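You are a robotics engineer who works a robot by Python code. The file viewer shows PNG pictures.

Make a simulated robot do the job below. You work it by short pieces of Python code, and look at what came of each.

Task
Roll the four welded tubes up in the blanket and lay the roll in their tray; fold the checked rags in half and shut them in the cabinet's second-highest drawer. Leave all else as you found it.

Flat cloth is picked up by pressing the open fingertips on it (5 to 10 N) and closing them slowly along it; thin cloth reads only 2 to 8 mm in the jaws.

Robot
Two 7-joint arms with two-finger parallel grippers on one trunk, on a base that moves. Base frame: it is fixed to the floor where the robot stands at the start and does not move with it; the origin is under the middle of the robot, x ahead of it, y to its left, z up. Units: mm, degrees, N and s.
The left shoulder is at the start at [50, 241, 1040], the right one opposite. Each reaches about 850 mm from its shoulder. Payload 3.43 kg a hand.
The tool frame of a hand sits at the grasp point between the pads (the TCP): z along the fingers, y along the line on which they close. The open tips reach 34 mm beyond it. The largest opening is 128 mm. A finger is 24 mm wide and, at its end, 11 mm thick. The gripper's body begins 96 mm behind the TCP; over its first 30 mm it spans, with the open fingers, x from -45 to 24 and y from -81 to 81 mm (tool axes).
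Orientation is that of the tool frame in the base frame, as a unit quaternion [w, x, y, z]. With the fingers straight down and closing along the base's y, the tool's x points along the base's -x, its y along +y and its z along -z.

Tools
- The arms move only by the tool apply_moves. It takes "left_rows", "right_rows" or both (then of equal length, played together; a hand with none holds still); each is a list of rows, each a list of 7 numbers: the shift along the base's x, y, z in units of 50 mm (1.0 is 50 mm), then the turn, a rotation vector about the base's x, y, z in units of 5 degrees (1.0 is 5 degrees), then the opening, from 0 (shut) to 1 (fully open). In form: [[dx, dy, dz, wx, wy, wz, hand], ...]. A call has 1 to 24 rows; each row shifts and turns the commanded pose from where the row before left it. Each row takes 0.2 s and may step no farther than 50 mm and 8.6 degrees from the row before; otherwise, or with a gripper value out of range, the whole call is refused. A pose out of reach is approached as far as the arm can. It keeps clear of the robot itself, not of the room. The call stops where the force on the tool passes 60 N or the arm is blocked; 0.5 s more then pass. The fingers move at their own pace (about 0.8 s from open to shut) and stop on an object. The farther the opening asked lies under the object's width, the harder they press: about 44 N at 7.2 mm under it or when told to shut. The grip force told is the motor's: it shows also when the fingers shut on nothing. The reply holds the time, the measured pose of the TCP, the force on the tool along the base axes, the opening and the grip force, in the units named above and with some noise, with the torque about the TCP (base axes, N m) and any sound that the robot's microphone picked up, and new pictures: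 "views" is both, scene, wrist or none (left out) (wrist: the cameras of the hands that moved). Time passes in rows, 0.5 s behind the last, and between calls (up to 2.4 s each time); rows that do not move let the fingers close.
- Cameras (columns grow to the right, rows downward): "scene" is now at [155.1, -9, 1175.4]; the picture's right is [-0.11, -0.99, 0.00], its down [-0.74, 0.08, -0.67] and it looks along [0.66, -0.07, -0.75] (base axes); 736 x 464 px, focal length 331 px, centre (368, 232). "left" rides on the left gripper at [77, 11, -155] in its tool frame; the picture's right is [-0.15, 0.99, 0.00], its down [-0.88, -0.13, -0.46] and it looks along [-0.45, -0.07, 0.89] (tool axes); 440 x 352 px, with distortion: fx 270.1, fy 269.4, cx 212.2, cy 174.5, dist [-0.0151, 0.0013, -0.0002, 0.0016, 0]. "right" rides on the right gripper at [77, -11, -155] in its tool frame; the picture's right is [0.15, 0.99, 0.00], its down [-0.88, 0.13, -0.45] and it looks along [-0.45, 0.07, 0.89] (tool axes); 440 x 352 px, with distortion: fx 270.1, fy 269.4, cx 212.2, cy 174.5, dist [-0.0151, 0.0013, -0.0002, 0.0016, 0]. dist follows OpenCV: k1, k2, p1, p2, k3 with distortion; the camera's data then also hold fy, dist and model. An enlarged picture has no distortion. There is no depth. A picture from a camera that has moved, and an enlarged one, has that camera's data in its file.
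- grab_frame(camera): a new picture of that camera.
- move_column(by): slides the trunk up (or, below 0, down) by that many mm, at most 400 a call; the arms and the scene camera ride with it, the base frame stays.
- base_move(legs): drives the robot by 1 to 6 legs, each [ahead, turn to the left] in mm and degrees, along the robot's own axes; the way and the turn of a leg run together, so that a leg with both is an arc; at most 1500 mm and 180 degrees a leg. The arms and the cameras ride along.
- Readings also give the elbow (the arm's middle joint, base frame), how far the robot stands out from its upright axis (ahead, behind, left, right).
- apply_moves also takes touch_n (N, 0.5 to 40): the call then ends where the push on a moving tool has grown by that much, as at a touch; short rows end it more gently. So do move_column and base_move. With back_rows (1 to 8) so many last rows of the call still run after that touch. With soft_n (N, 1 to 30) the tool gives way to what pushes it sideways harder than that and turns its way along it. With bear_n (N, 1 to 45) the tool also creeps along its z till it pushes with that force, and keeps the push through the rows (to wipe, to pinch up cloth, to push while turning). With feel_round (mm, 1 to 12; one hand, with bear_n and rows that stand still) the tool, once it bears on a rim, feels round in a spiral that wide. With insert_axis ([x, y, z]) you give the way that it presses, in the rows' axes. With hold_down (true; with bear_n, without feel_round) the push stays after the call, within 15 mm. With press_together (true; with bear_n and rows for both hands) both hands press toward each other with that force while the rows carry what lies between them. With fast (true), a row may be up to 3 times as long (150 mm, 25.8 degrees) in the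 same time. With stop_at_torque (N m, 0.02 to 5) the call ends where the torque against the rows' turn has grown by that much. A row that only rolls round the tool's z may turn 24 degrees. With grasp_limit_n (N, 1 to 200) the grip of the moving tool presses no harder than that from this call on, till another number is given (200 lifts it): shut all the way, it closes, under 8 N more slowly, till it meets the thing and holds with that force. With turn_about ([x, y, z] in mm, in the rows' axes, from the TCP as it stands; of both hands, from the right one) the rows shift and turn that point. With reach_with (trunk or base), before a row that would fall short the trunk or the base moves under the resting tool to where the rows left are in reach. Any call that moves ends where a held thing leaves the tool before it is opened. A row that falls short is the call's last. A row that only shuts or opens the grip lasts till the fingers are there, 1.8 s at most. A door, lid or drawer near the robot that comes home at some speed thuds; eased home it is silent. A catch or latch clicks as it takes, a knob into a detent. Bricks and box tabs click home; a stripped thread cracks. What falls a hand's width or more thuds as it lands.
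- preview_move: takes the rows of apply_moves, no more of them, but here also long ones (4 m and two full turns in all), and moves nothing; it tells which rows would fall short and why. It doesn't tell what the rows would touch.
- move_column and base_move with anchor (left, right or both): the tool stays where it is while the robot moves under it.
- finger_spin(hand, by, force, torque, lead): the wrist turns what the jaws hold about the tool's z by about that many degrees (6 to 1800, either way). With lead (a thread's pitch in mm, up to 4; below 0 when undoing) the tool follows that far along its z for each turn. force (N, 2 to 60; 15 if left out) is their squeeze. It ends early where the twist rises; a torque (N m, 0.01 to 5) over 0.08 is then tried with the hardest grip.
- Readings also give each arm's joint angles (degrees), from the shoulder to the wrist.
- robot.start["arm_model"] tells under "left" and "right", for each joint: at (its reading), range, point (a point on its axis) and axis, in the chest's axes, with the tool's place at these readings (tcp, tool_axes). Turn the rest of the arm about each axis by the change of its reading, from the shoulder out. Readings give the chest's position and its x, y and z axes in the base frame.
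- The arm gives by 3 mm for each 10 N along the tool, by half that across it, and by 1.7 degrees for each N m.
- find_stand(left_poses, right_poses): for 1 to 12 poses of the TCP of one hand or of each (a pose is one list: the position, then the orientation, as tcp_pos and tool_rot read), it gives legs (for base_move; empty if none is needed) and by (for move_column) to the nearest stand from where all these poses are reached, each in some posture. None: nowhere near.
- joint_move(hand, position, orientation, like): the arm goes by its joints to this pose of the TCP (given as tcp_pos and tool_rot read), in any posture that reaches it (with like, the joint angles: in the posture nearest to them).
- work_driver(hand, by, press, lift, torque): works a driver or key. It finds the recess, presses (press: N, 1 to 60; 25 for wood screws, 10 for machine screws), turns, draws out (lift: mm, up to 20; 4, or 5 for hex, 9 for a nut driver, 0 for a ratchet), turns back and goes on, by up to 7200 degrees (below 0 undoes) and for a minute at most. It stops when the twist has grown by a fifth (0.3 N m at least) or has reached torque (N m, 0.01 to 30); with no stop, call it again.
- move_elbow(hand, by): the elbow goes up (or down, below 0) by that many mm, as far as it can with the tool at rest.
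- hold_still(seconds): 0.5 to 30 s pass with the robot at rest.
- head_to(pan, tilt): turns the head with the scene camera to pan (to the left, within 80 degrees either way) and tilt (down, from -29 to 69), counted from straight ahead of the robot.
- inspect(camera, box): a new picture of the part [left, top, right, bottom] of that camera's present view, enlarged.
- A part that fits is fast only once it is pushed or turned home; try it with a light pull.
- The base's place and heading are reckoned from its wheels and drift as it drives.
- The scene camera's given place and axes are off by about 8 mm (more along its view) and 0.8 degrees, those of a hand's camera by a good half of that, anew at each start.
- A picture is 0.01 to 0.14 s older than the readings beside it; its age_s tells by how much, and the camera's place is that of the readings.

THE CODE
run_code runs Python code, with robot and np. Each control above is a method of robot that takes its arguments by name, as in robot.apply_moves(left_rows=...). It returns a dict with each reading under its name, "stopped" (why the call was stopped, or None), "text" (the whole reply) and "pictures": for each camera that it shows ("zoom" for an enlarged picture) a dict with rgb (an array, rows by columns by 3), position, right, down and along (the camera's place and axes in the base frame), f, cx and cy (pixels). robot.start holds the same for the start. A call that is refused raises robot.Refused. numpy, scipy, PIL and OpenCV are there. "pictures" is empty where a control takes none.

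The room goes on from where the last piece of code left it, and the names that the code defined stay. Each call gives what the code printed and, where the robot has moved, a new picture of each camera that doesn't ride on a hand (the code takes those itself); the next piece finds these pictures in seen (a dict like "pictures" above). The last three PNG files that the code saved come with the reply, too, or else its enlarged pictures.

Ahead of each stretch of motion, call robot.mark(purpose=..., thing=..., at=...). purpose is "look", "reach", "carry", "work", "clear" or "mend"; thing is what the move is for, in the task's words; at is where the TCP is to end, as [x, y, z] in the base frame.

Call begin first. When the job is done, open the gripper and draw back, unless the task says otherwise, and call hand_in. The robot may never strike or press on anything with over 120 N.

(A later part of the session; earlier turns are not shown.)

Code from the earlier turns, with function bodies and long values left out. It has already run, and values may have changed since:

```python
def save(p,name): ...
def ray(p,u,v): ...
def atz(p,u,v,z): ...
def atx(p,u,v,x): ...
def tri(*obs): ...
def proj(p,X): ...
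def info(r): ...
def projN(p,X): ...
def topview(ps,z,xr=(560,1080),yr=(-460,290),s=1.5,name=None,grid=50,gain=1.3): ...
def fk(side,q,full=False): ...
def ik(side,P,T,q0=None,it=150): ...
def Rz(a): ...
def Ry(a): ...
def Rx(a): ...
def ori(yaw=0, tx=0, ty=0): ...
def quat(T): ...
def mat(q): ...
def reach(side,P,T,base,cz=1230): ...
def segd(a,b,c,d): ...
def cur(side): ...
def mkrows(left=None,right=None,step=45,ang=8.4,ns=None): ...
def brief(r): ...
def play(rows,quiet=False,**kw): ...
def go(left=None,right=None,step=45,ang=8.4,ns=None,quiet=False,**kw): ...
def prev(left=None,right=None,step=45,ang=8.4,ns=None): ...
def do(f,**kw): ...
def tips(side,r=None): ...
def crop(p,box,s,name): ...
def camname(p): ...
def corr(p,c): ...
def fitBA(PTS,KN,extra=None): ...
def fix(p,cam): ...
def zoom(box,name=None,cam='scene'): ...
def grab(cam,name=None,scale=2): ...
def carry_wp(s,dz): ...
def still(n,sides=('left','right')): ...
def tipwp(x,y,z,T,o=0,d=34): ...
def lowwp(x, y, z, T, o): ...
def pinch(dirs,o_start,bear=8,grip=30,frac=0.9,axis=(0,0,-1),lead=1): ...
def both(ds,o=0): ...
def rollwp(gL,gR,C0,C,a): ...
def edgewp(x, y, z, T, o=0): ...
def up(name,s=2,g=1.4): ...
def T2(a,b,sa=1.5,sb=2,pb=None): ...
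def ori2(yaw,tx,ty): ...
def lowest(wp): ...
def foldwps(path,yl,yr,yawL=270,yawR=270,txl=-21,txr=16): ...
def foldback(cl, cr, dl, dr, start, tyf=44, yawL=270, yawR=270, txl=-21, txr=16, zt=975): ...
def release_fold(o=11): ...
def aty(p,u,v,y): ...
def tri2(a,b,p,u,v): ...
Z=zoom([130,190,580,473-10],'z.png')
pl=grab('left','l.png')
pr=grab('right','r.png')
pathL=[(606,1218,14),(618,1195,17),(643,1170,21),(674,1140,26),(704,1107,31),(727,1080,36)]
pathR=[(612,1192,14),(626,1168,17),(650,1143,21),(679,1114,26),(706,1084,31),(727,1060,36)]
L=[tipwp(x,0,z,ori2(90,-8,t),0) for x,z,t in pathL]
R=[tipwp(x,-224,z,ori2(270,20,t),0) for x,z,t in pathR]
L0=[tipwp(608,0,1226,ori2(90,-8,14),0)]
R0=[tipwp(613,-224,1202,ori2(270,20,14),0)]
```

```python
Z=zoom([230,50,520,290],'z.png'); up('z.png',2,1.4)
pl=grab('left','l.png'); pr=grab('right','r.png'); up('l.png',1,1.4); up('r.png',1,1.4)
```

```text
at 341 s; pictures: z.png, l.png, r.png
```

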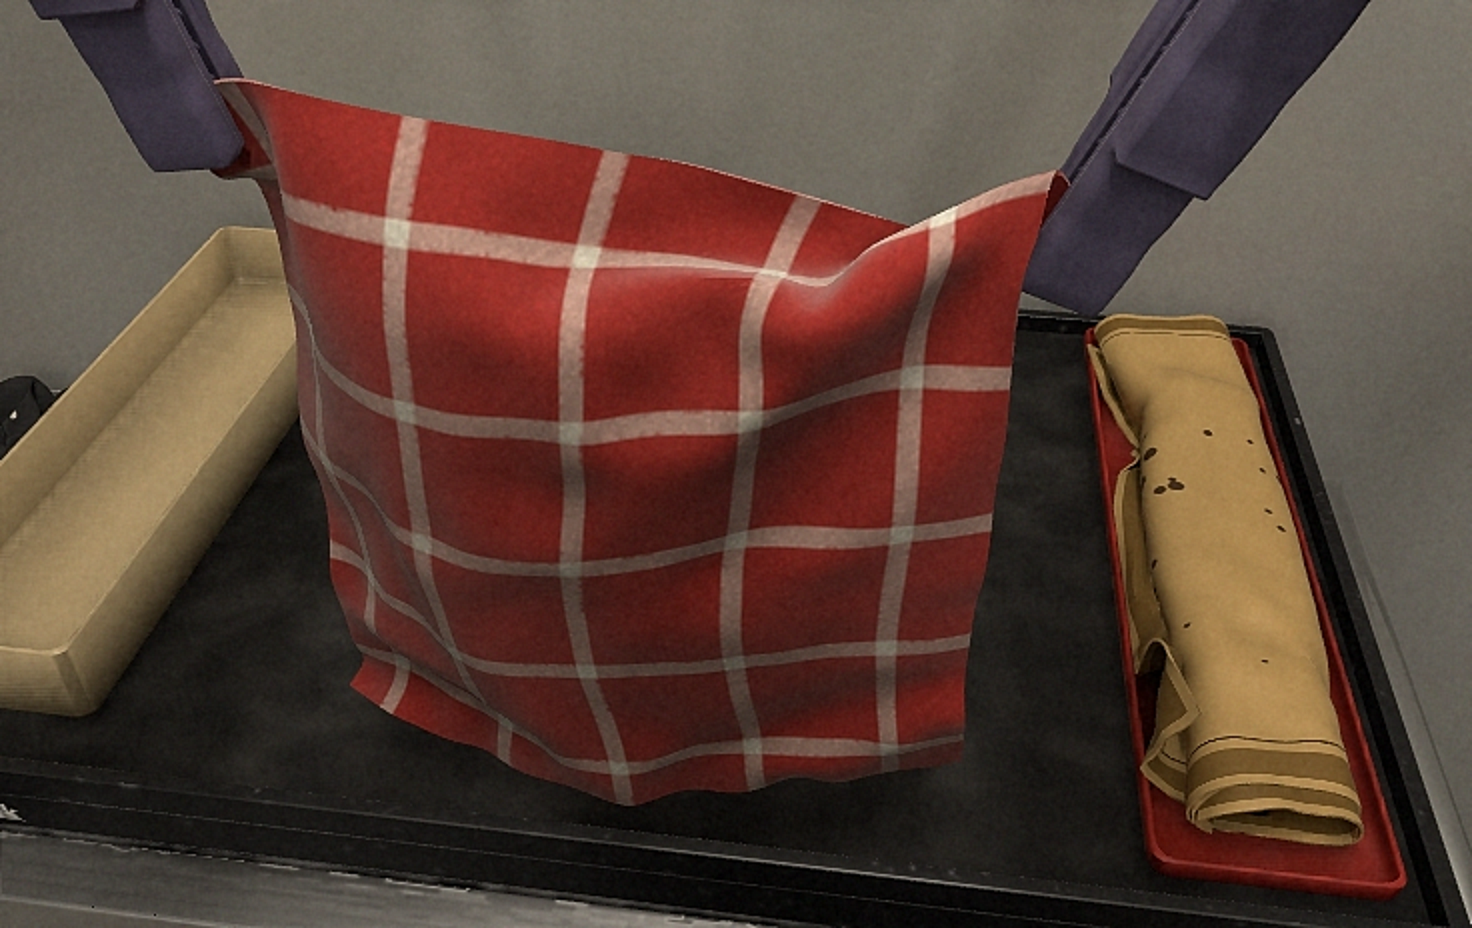

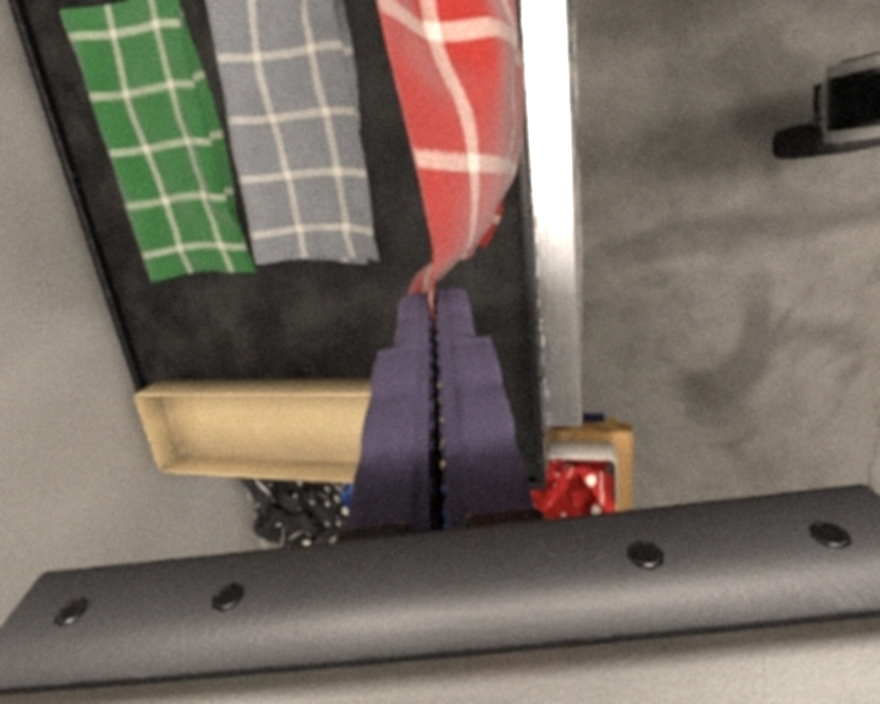

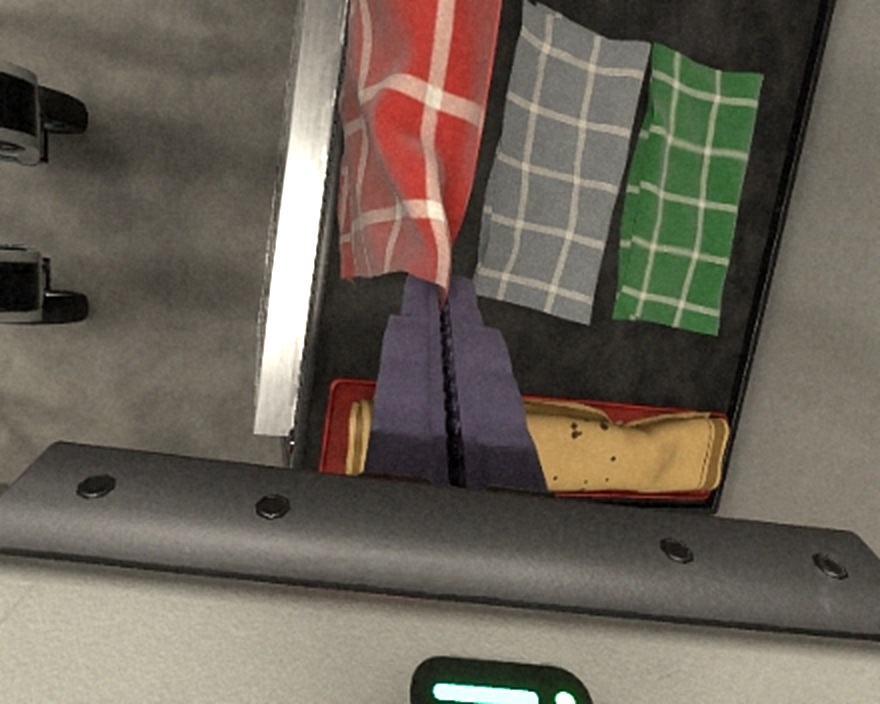

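```python
print('BR',tri((Z,962/2,765/2),(pr,342/2,278/2)))
print('BRs',tri((Z,963/2,742/2),(pr,342/2,278/2)))
print('BL',tri((Z,351/2,685/2),(pl,483/2,247/2)))
for q in [(632,806),(755,790),(890,775),(505,760)]: print(q,[np.round(atz(Z,q[0]/2,q[1]/2,z)).tolist() for z in (975,990,1005)])
R2=zoom([150,70,240,160],'r.png','right'); up('r.png',2,1.3)
Z2=zoom([330,215,450,275],'z.png'); up('z.png',2,1.8)
```

```text
BR (array([ 602.521, -224.943, 1021.942]), [0.6, 0.6])
BRs (array([ 600.66 , -223.958, 1035.596]), [0.1, 0.1])
BL (array([ 627.991,   10.893, 1007.13 ]), [0.2, 0.2])
(632, 806) [[607.0, -104.0, 975.0], [595.0, -106.0, 990.0], [583.0, -109.0, 1005.0]]
(755, 790) [[622.0, -151.0, 975.0], [609.0, -152.0, 990.0], [596.0, -152.0, 1005.0]]
(890, 775) [[637.0, -204.0, 975.0], [623.0, -203.0, 990.0], [610.0, -202.0, 1005.0]]
(505, 760) [[625.0, -49.0, 975.0], [612.0, -53.0, 990.0], [599.0, -58.0, 1005.0]]
at 341 s; pictures: r.png, z.png
```

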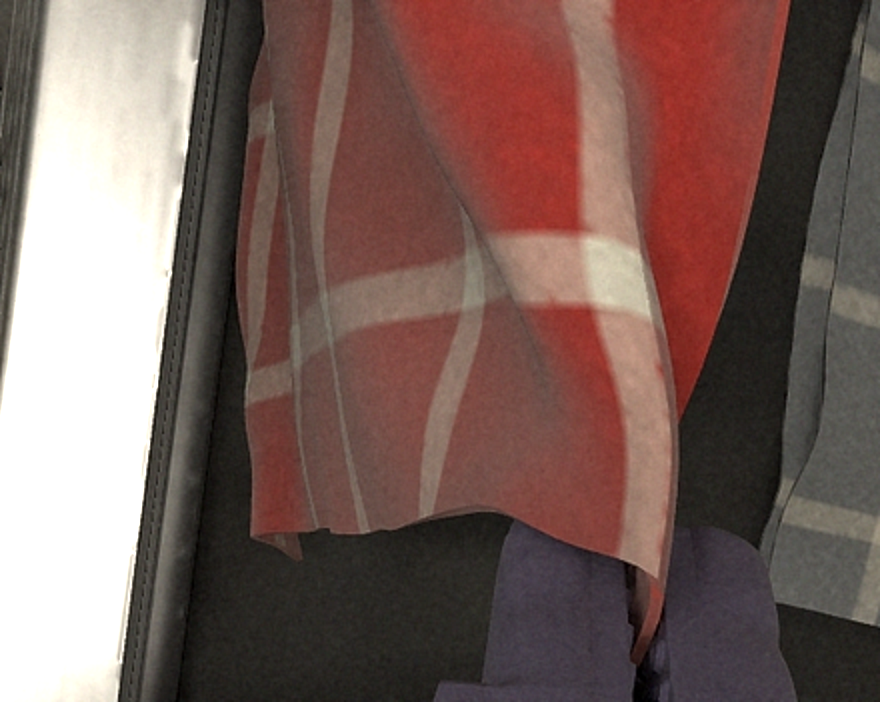

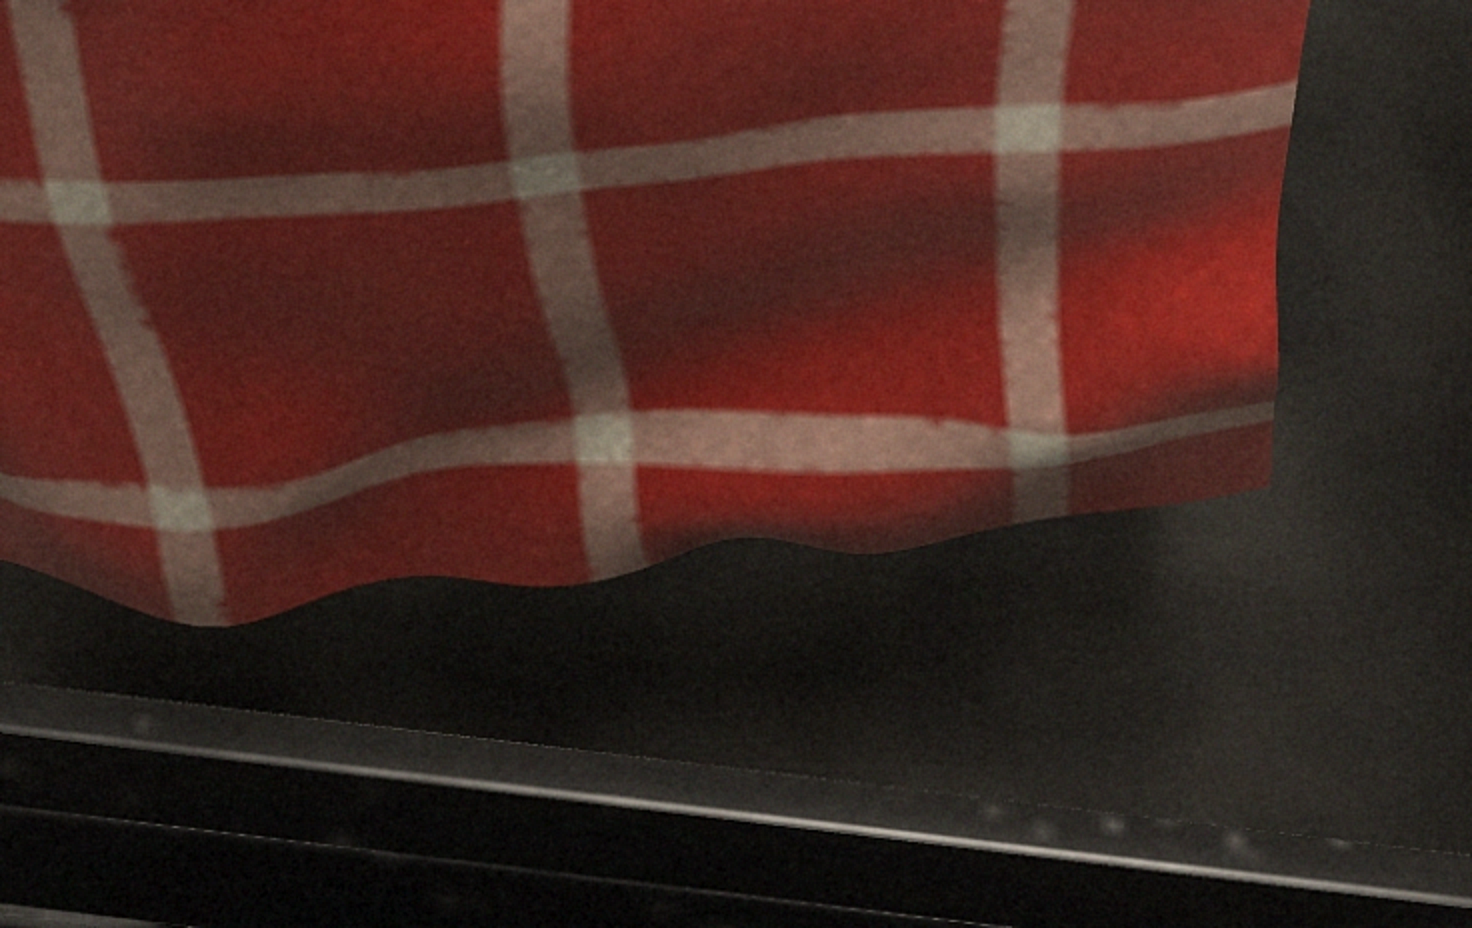

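```python
pathL=[(588,1220,12),(586,1184,12),(620,1163,17),(657,1139,24),(696,1109,30),(728,1083,35)]
pathR=[(581,1196,12),(578,1150,12),(615,1133,17),(653,1111,24),(694,1085,30),(728,1062,35)]
L=[tipwp(x,0,z,ori2(90,-8,t),0) for x,z,t in pathL]
R=[tipwp(x,-224,z,ori2(270,20,t),0) for x,z,t in pathR]
r=prev(L,R,step=18)
assert 'every row' in r['text']
r=go(L,R,step=18)
Z=zoom([230,90,520,290],'z.png'); up('z.png',2,1.4)
```

```text
17 rows: every row is in reach
t=345.4 stop=None
 L P=[708.2, 4.9, 1109.9] z=[ 0.57 -0.14 -0.81] x=[-0.08 -0.99  0.12] F=[-1.4, 0.8, 1.8] open=1.9 grip=26.7 q=[112, 40, -107, 97, -97, 58, -33]
 R P=[709.2, -235.9, 1088.5] z=[ 0.53  0.35 -0.77] x=[-0.2   0.94  0.28] F=[-0.9, 0.3, -2.2] open=1.9 grip=26.4 q=[121, 30, -124, 99, -92, 37, -20]
 base [116.8, -183.9, 2.8] chest z 1232
 >> left joints allow a turn about the tool's z of: [140.0, -210.0]
 >> right joints allow a turn about the tool's z of: [190.0, -150.0]
 >> stops so far: 1
at 346 s; pictures: scene, z.png
```

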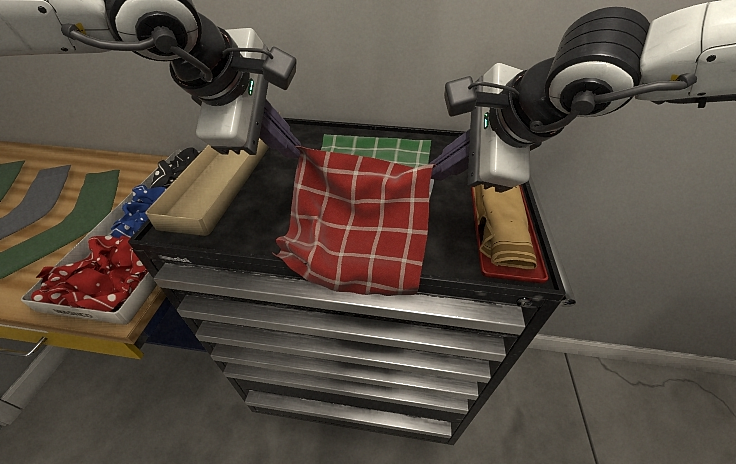

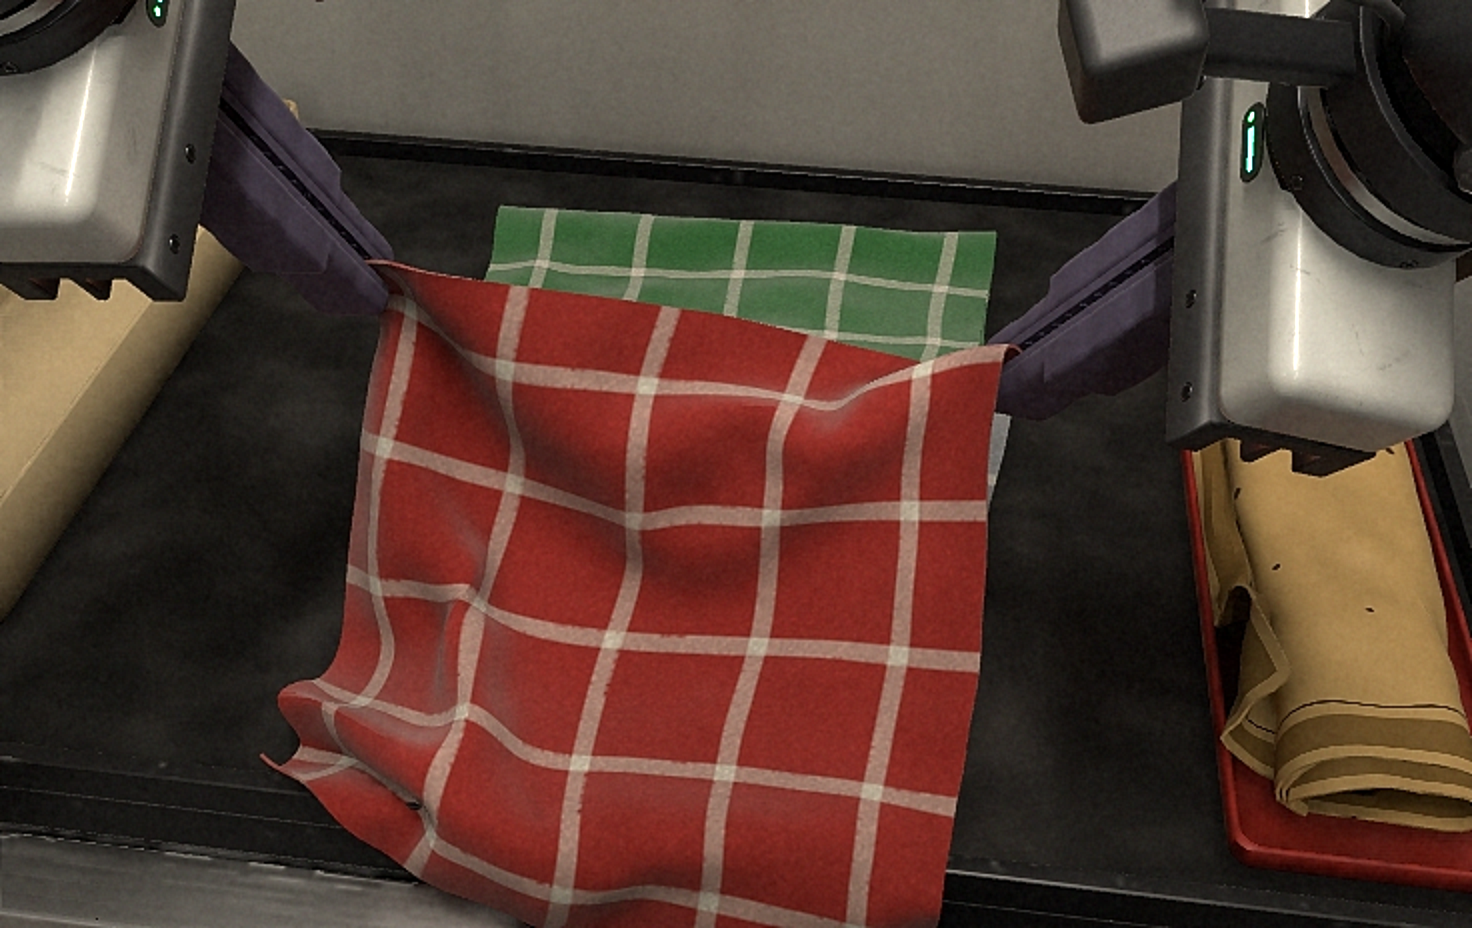

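```python
L=[tipwp(752,1,1082,ori2(90,-8,37),0),tipwp(776,2,1080,ori2(90,-8,39),0)]
R=[tipwp(750,-223,1060,ori2(270,20,37),0),tipwp(772,-222,1058,ori2(270,20,39),0)]
r=go(L,R,step=13)
Z=zoom([230,110,520,300],'z.png'); up('z.png',2,1.4)
```

```text
t=347.1 stop=None
 L P=[755.0, 6.5, 1106.6] z=[ 0.62 -0.13 -0.77] x=[-0.09 -0.99  0.1 ] F=[-1.6, 0.8, -0.1] open=1.9 grip=26.2 q=[108, 36, -107, 89, -101, 53, -36]
 R P=[751.8, -233.2, 1083.2] z=[ 0.59  0.34 -0.73] x=[-0.21  0.94  0.27] F=[-2.6, 1.2, 0.2] open=1.9 grip=26.5 q=[117, 27, -125, 92, -97, 33, -19]
 base [116.8, -183.9, 2.8] chest z 1232
 >> left joints allow a turn about the tool's z of: [130.0, -210.0]
 >> right joints allow a turn about the tool's z of: [200.0, -150.0]
 >> stops so far: 1
at 347 s; pictures: scene, z.png
```

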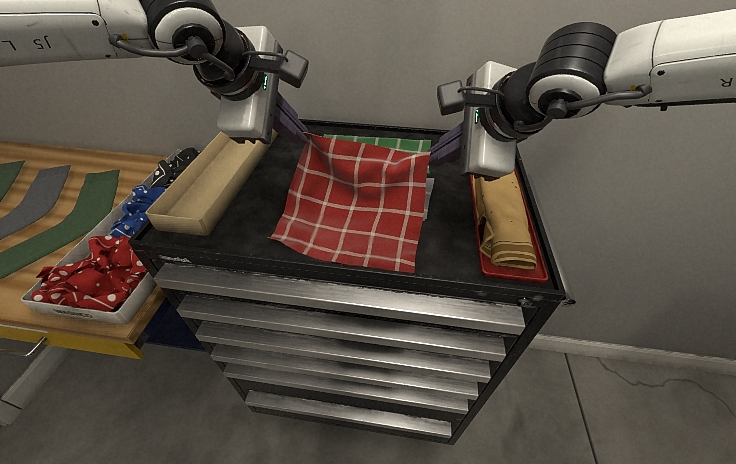

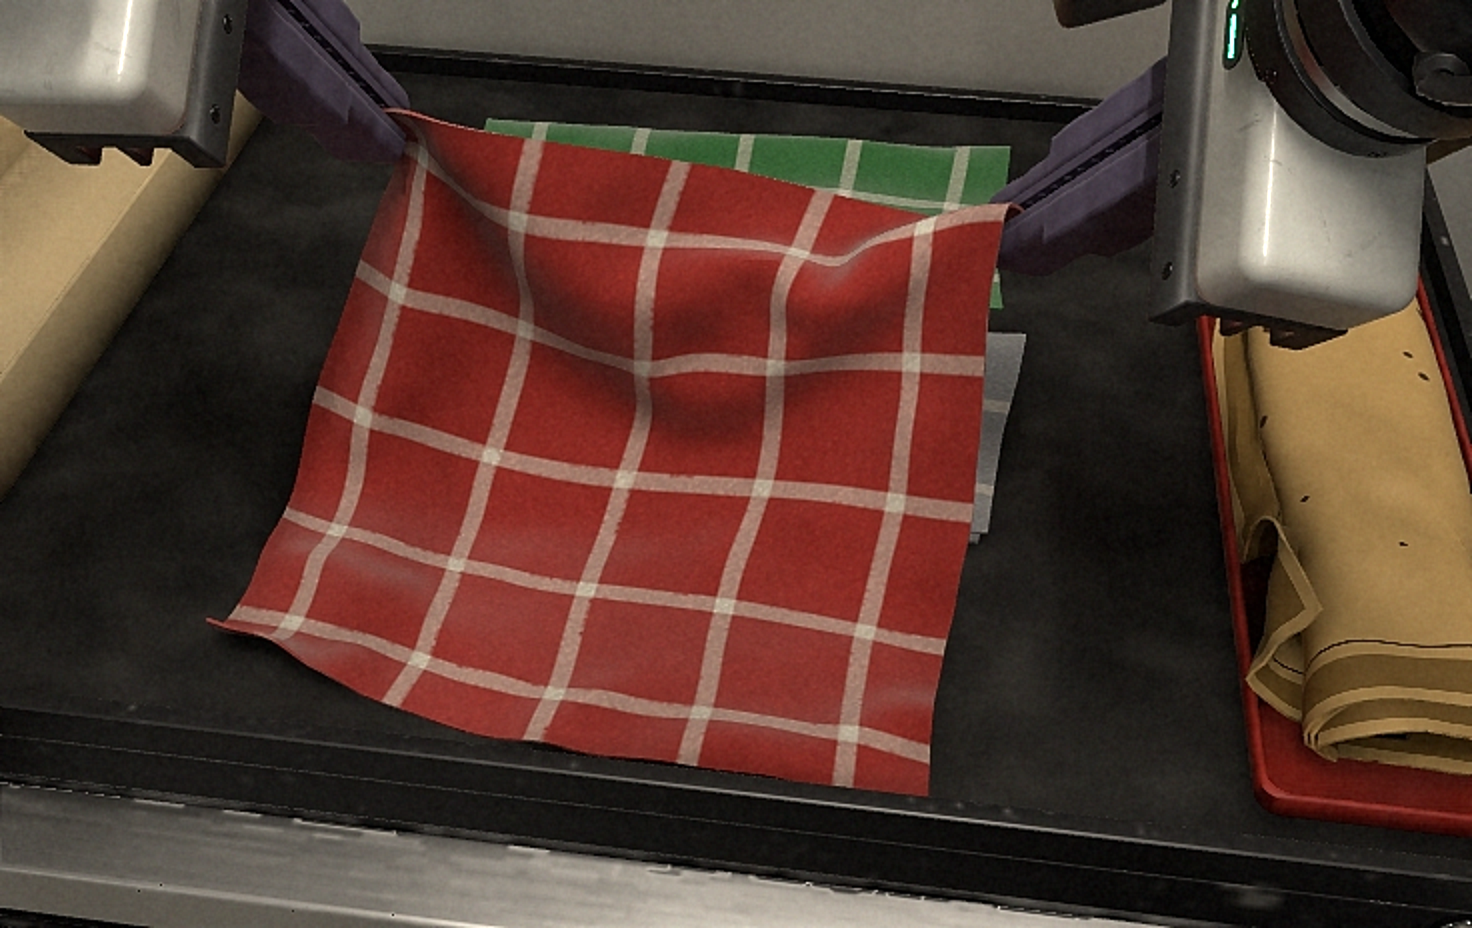

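```python
for q,z in [((207,620),975),((285,640),965),((390,705),962),((535,740),962),((690,765),962),((845,787),962),((928,795),962)]: print(q,np.round(atz(Z,q[0]/2,q[1]/2,z)))
pl=grab('left','l.png'); pr=grab('right','r.png'); up('l.png',1,1.4); up('r.png',1,1.4)
```

```text
(207, 620) [636.  34. 975.]
(285, 640) [640.  11. 965.]
(390, 705) [618. -31. 962.]
(535, 740) [610. -80. 962.]
(690, 765) [ 606. -131.  962.]
(845, 787) [ 604. -180.  962.]
(928, 795) [ 604. -206.  962.]
at 347 s; pictures: l.png, r.png
```

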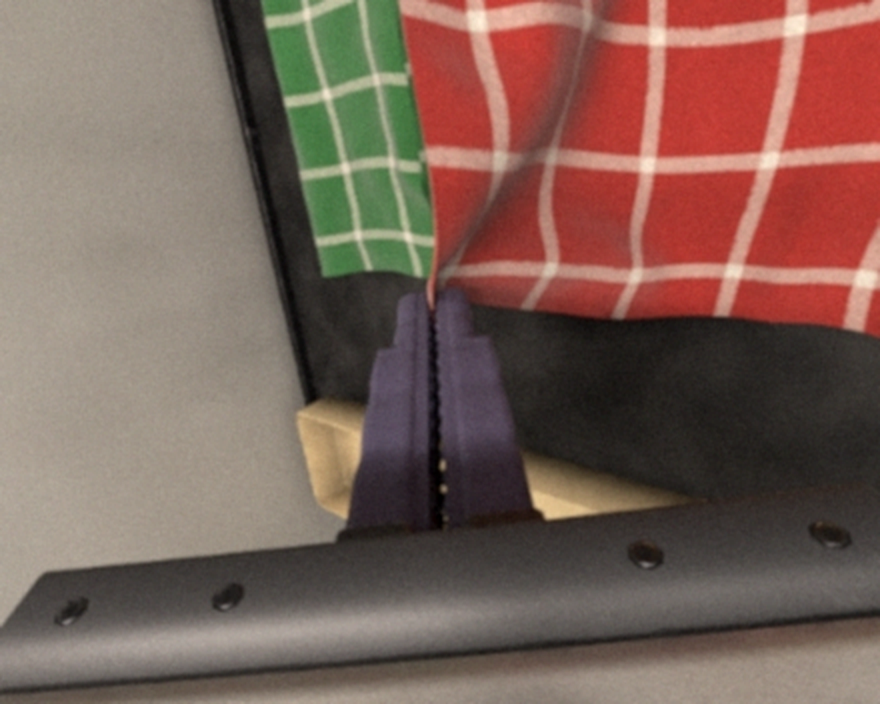

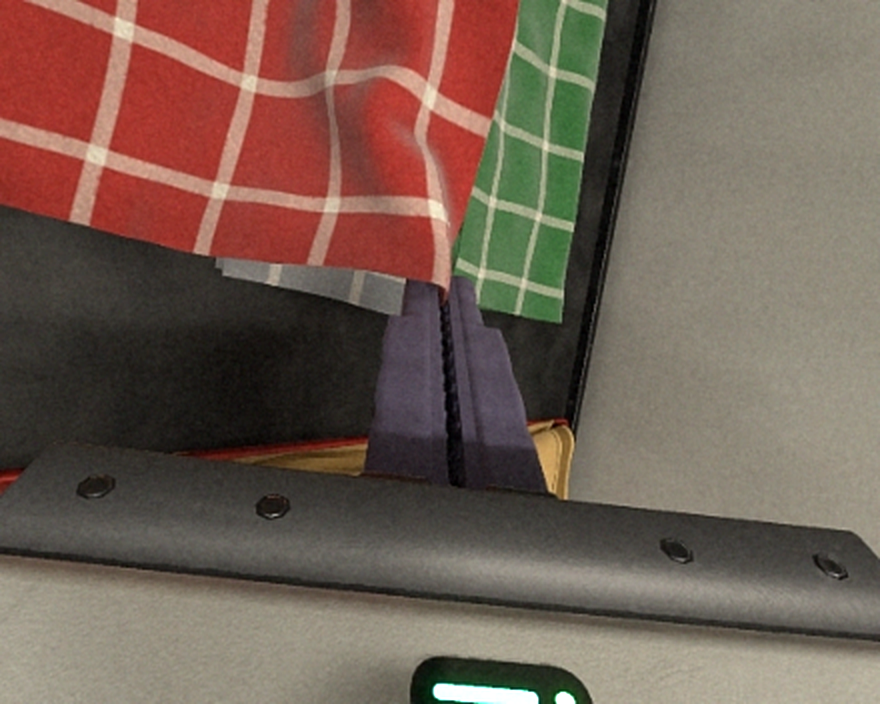

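```python
pL=[(750,6,1068,40),(715,11,1058,41),(680,16,1036,42),(650,21,1006,43),(635,23,985,44),(630,24,976,44)]
pR=[(738,-217,1048,40),(709,-212,1041,42),(682,-208,1023,44),(658,-203,1001,46),(646,-201,986,48),(641,-200,978,48)]
L=[tipwp(x,y,z,ori2(90,-10,t),0) for x,y,z,t in pL]
R=[tipwp(x,y,z,ori2(270,18,t),0) for x,y,z,t in pR]
print(lowest(L[-1]),lowest(R[-1]))
r=prev(L,R,step=20)
assert 'every row' in r['text']
robot.mark(purpose="work",thing="checked rags",at=[float(x) for x in L[-1][0]])
r=go(L,R,step=20)
Z=zoom([240,150,480,300],'z.png'); up('z.png',2,1.4)
pl=grab('left','l.png'); pr=grab('right','r.png'); up('l.png',1,1.4); up('r.png',1,1.4)
```

```text
(967.0, 1006.2) (967.6, 991.2)
13 rows: every row is in reach
t=350.4 stop=None
 L P=[606.8, 30.0, 1000.6] z=[ 0.68 -0.17 -0.71] x=[-0.12 -0.99  0.13] F=[1.7, 0.3, 1.7] open=1.9 grip=26.9 q=[100, 59, -114, 128, -140, 51, -6]
 R P=[617.0, -211.2, 998.9] z=[ 0.71  0.31 -0.63] x=[-0.23  0.95  0.21] F=[-0.6, -0.2, -1.3] open=1.9 grip=26.5 q=[104, 30, -122, 124, -152, 58, 27]
 base [116.8, -183.9, 2.8] chest z 1231
 >> left joints allow a turn about the tool's z of: [190.0, -250.0]
 >> right joints allow a turn about the tool's z of: [200.0, -230.0]
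 >> stops so far: 1
at 350 s; pictures: scene, z.png, l.png, r.png
```

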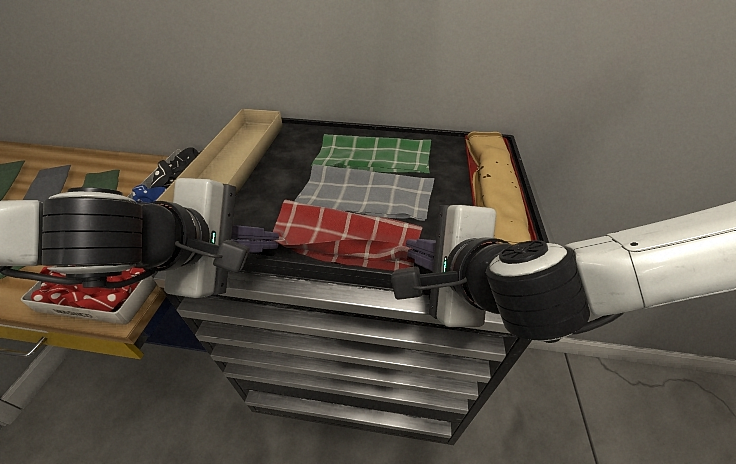

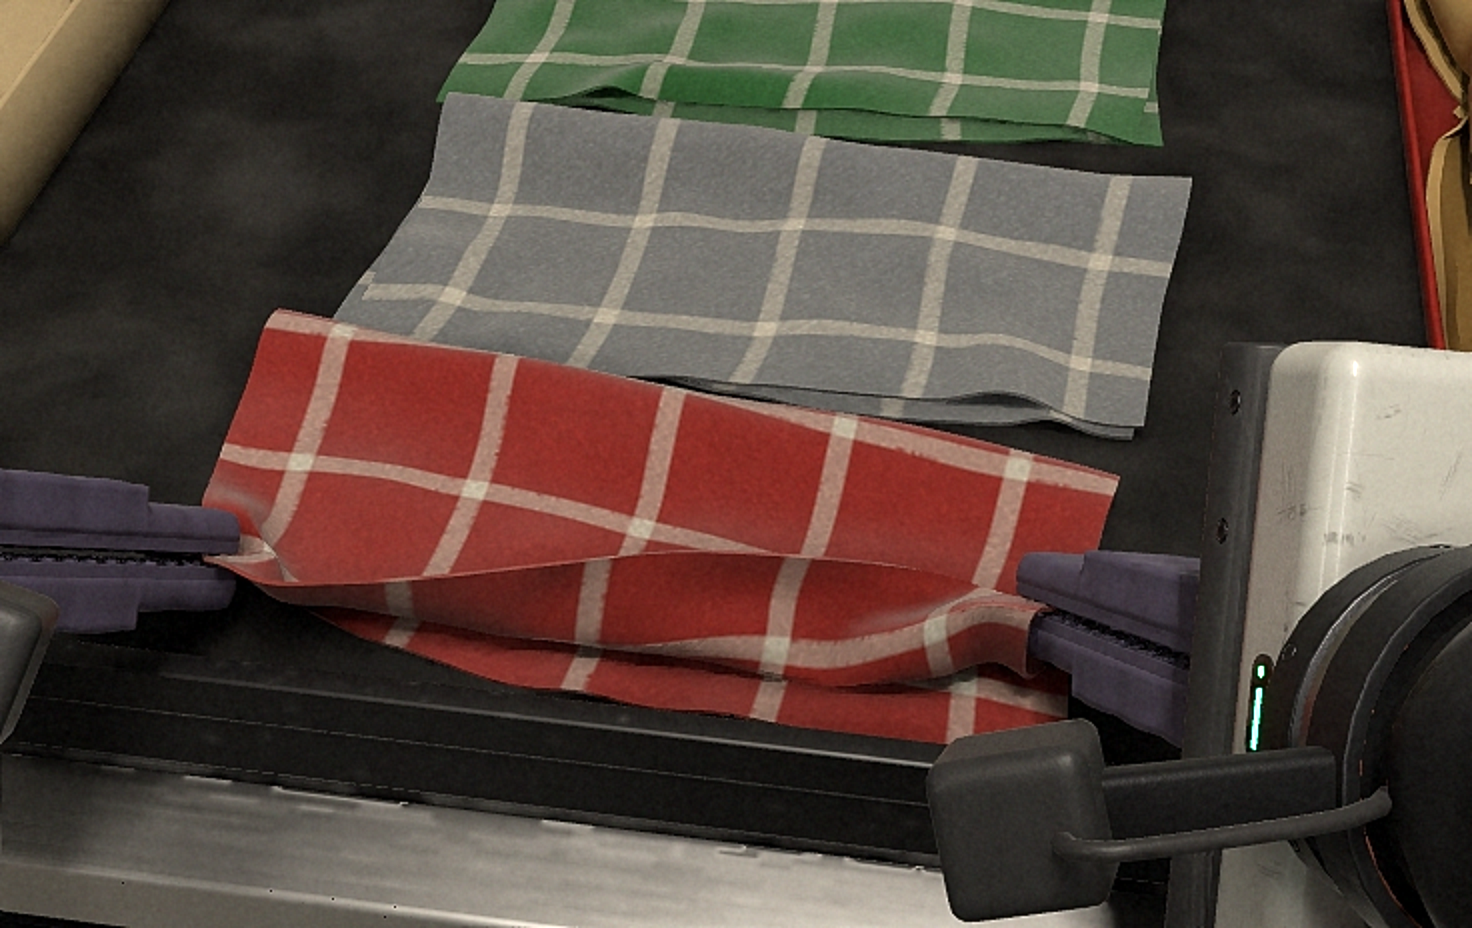

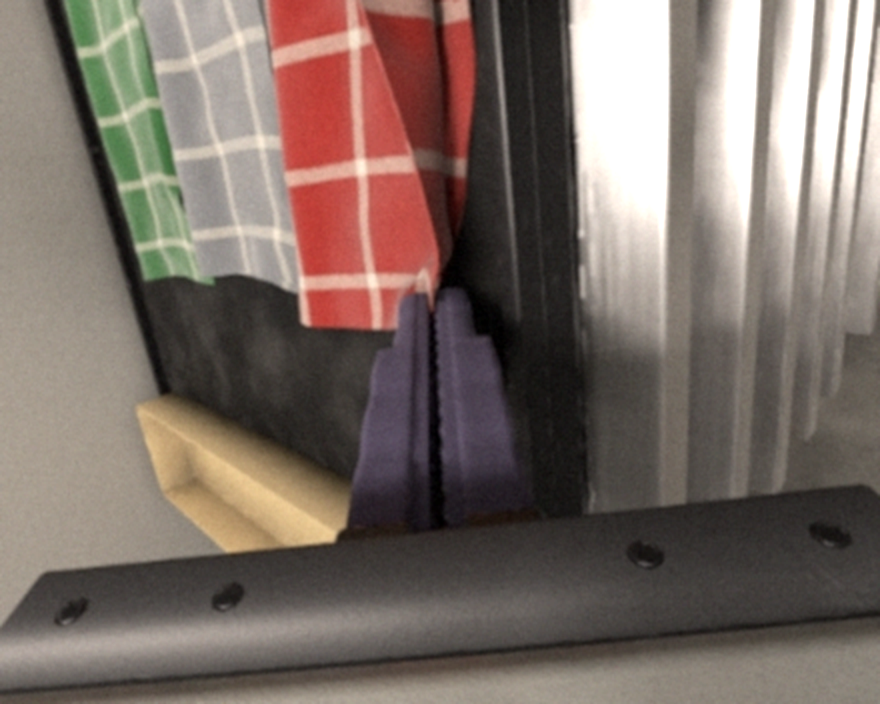

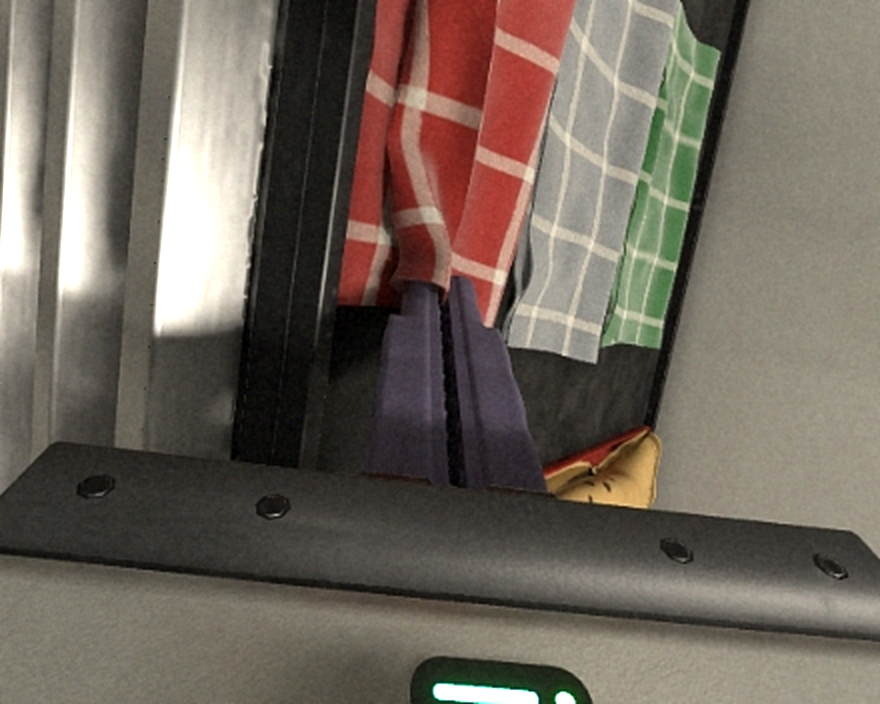

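```python
PL,TL,_=cur('left'); PR,TR,_=cur('right')
PL=PL+[4,0,0]; PR=PR+[10,0,0]
go([(PL,TL,0)],[(PR,TR,0)],step=10,quiet=True)
o=12
L=[(PL+[0,0,3],TL,o),(PL+[-14,5,8],TL,o),(PL+[-34,12,26],TL,o),(PL+[-50,24,70],TL,24)]
R=[(PR+[0,0,3],TR,o),(PR+[-22,1,7],TR,o),(PR+[-48,-2,18],TR,o),(PR+[-70,-20,62],TR,24)]
r=prev(L,R,step=[10,8,13,35],ns=[3,0,0,0])
robot.mark(purpose="clear",thing="checked rags",at=[float(x) for x in L[-1][0]])
r=go(L,R,step=[10,8,13,35],ns=[3,0,0,0])
Z=zoom([240,150,480,300],'z.png'); up('z.png',2,1.4)
```

```text
11 rows: every row is in reach
t=353.9 stop=None
 L P=[560.8, 53.5, 1070.1] z=[ 0.68 -0.18 -0.71] x=[-0.12 -0.98  0.13] F=[-0.5, 0.1, -0.8] open=24.0 grip=0.0 q=[112, 70, -112, 138, -124, 57, -17]
 R P=[557.4, -231.1, 1061.1] z=[ 0.71  0.31 -0.64] x=[-0.23  0.95  0.21] F=[-1.5, -1.2, 0.4] open=24.0 grip=0.0 q=[115, 35, -119, 140, -142, 65, 27]
 base [116.8, -183.9, 2.8] chest z 1230
 >> left joints allow a turn about the tool's z of: [160.0, -190.0]
 >> right joints allow a turn about the tool's z of: [210.0, -240.0]
 >> stops so far: 1
at 354 s; pictures: scene, z.png
```

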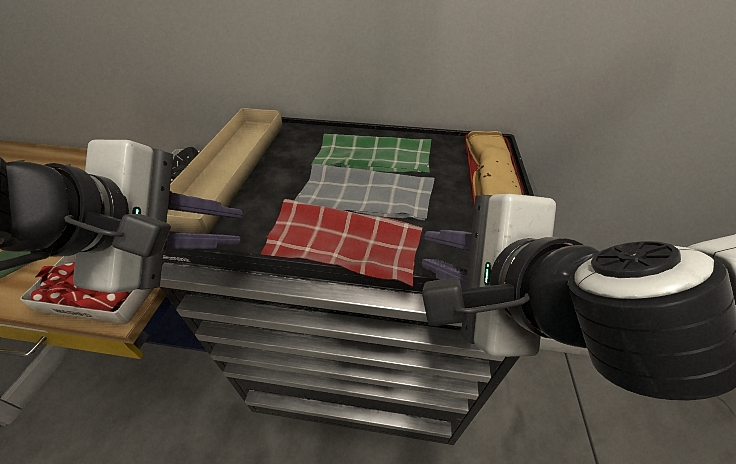

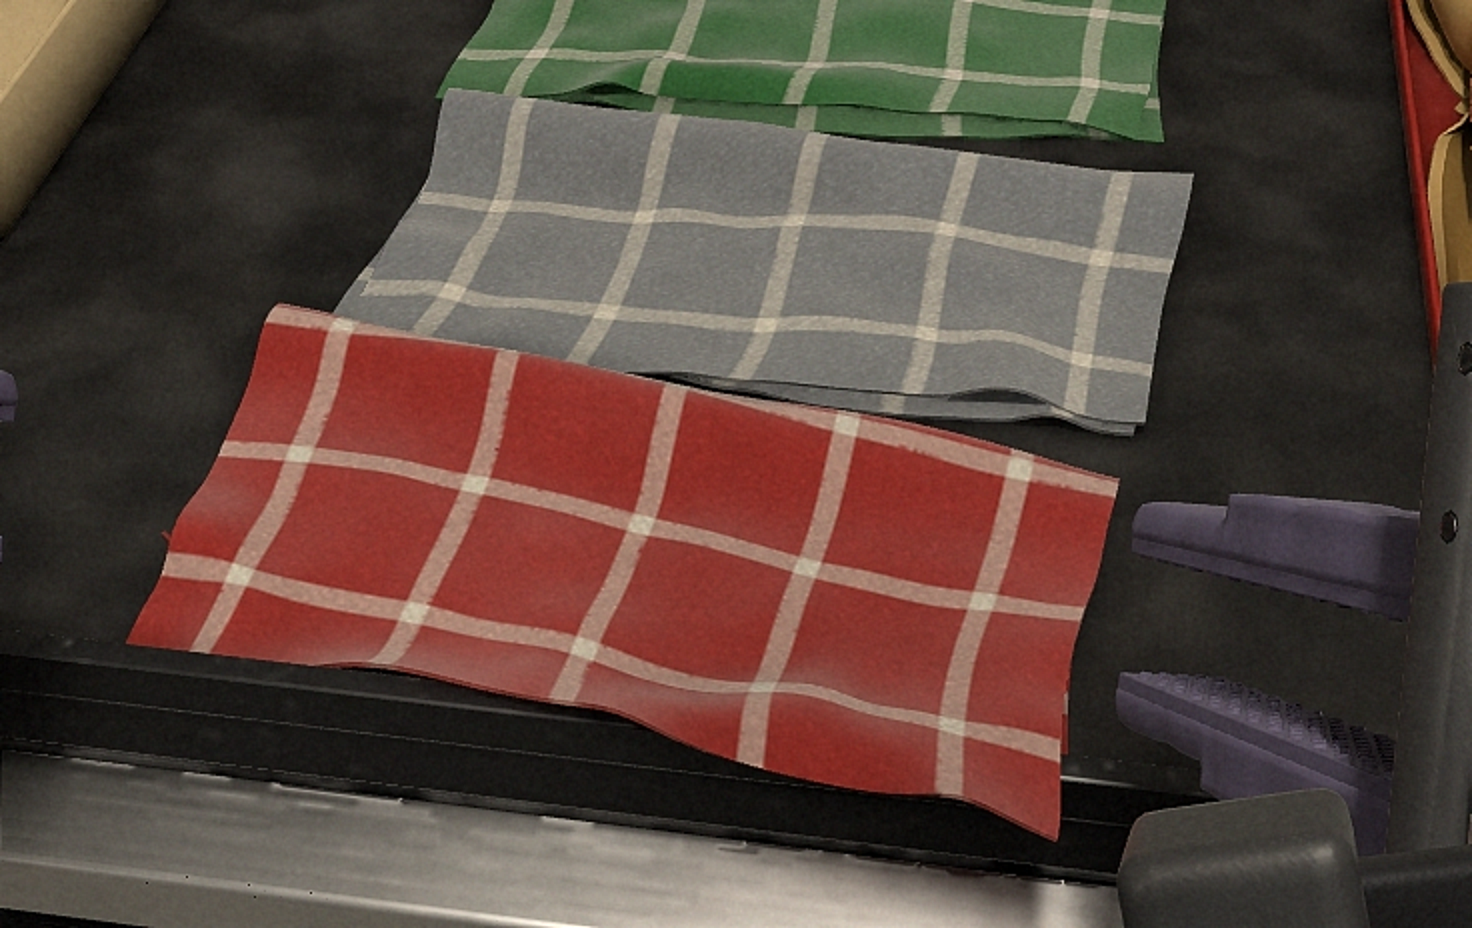

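```python
for n,q,z in [('TL',(127,643),963),('TR',(1058,840),968),('BL',(162,533),968),('BR',(1068,752),962),('FL',(272,305),966),('FR',(1118,479),965),('gNR',(1134,435),961),('gFL',(447,90),964),('gFR',(1192,174),964),('grNL',(437,97),961),('grNR',(1163,141),961)]:
    print(n,np.round(atz(Z,q[0]/2,q[1]/2,z)))
A=zoom([140,250,340,376],'z.png'); up('z.png',2,1.5)
pl=grab('left','l.png'); pr=grab('right','r.png')
```

```text
TL [608.  37. 963.]
TR [ 573. -203.  968.]
BL [642.  38. 968.]
BR [ 604. -205.  962.]
FL [741.  38. 966.]
FR [ 700. -217.  965.]
gNR [ 722. -222.  961.]
gFL [863.  14. 964.]
gFR [ 848. -240.  964.]
grNL [863.  18. 961.]
grNR [ 870. -231.  961.]
at 354 s; pictures: z.png, l.png, r.png
```

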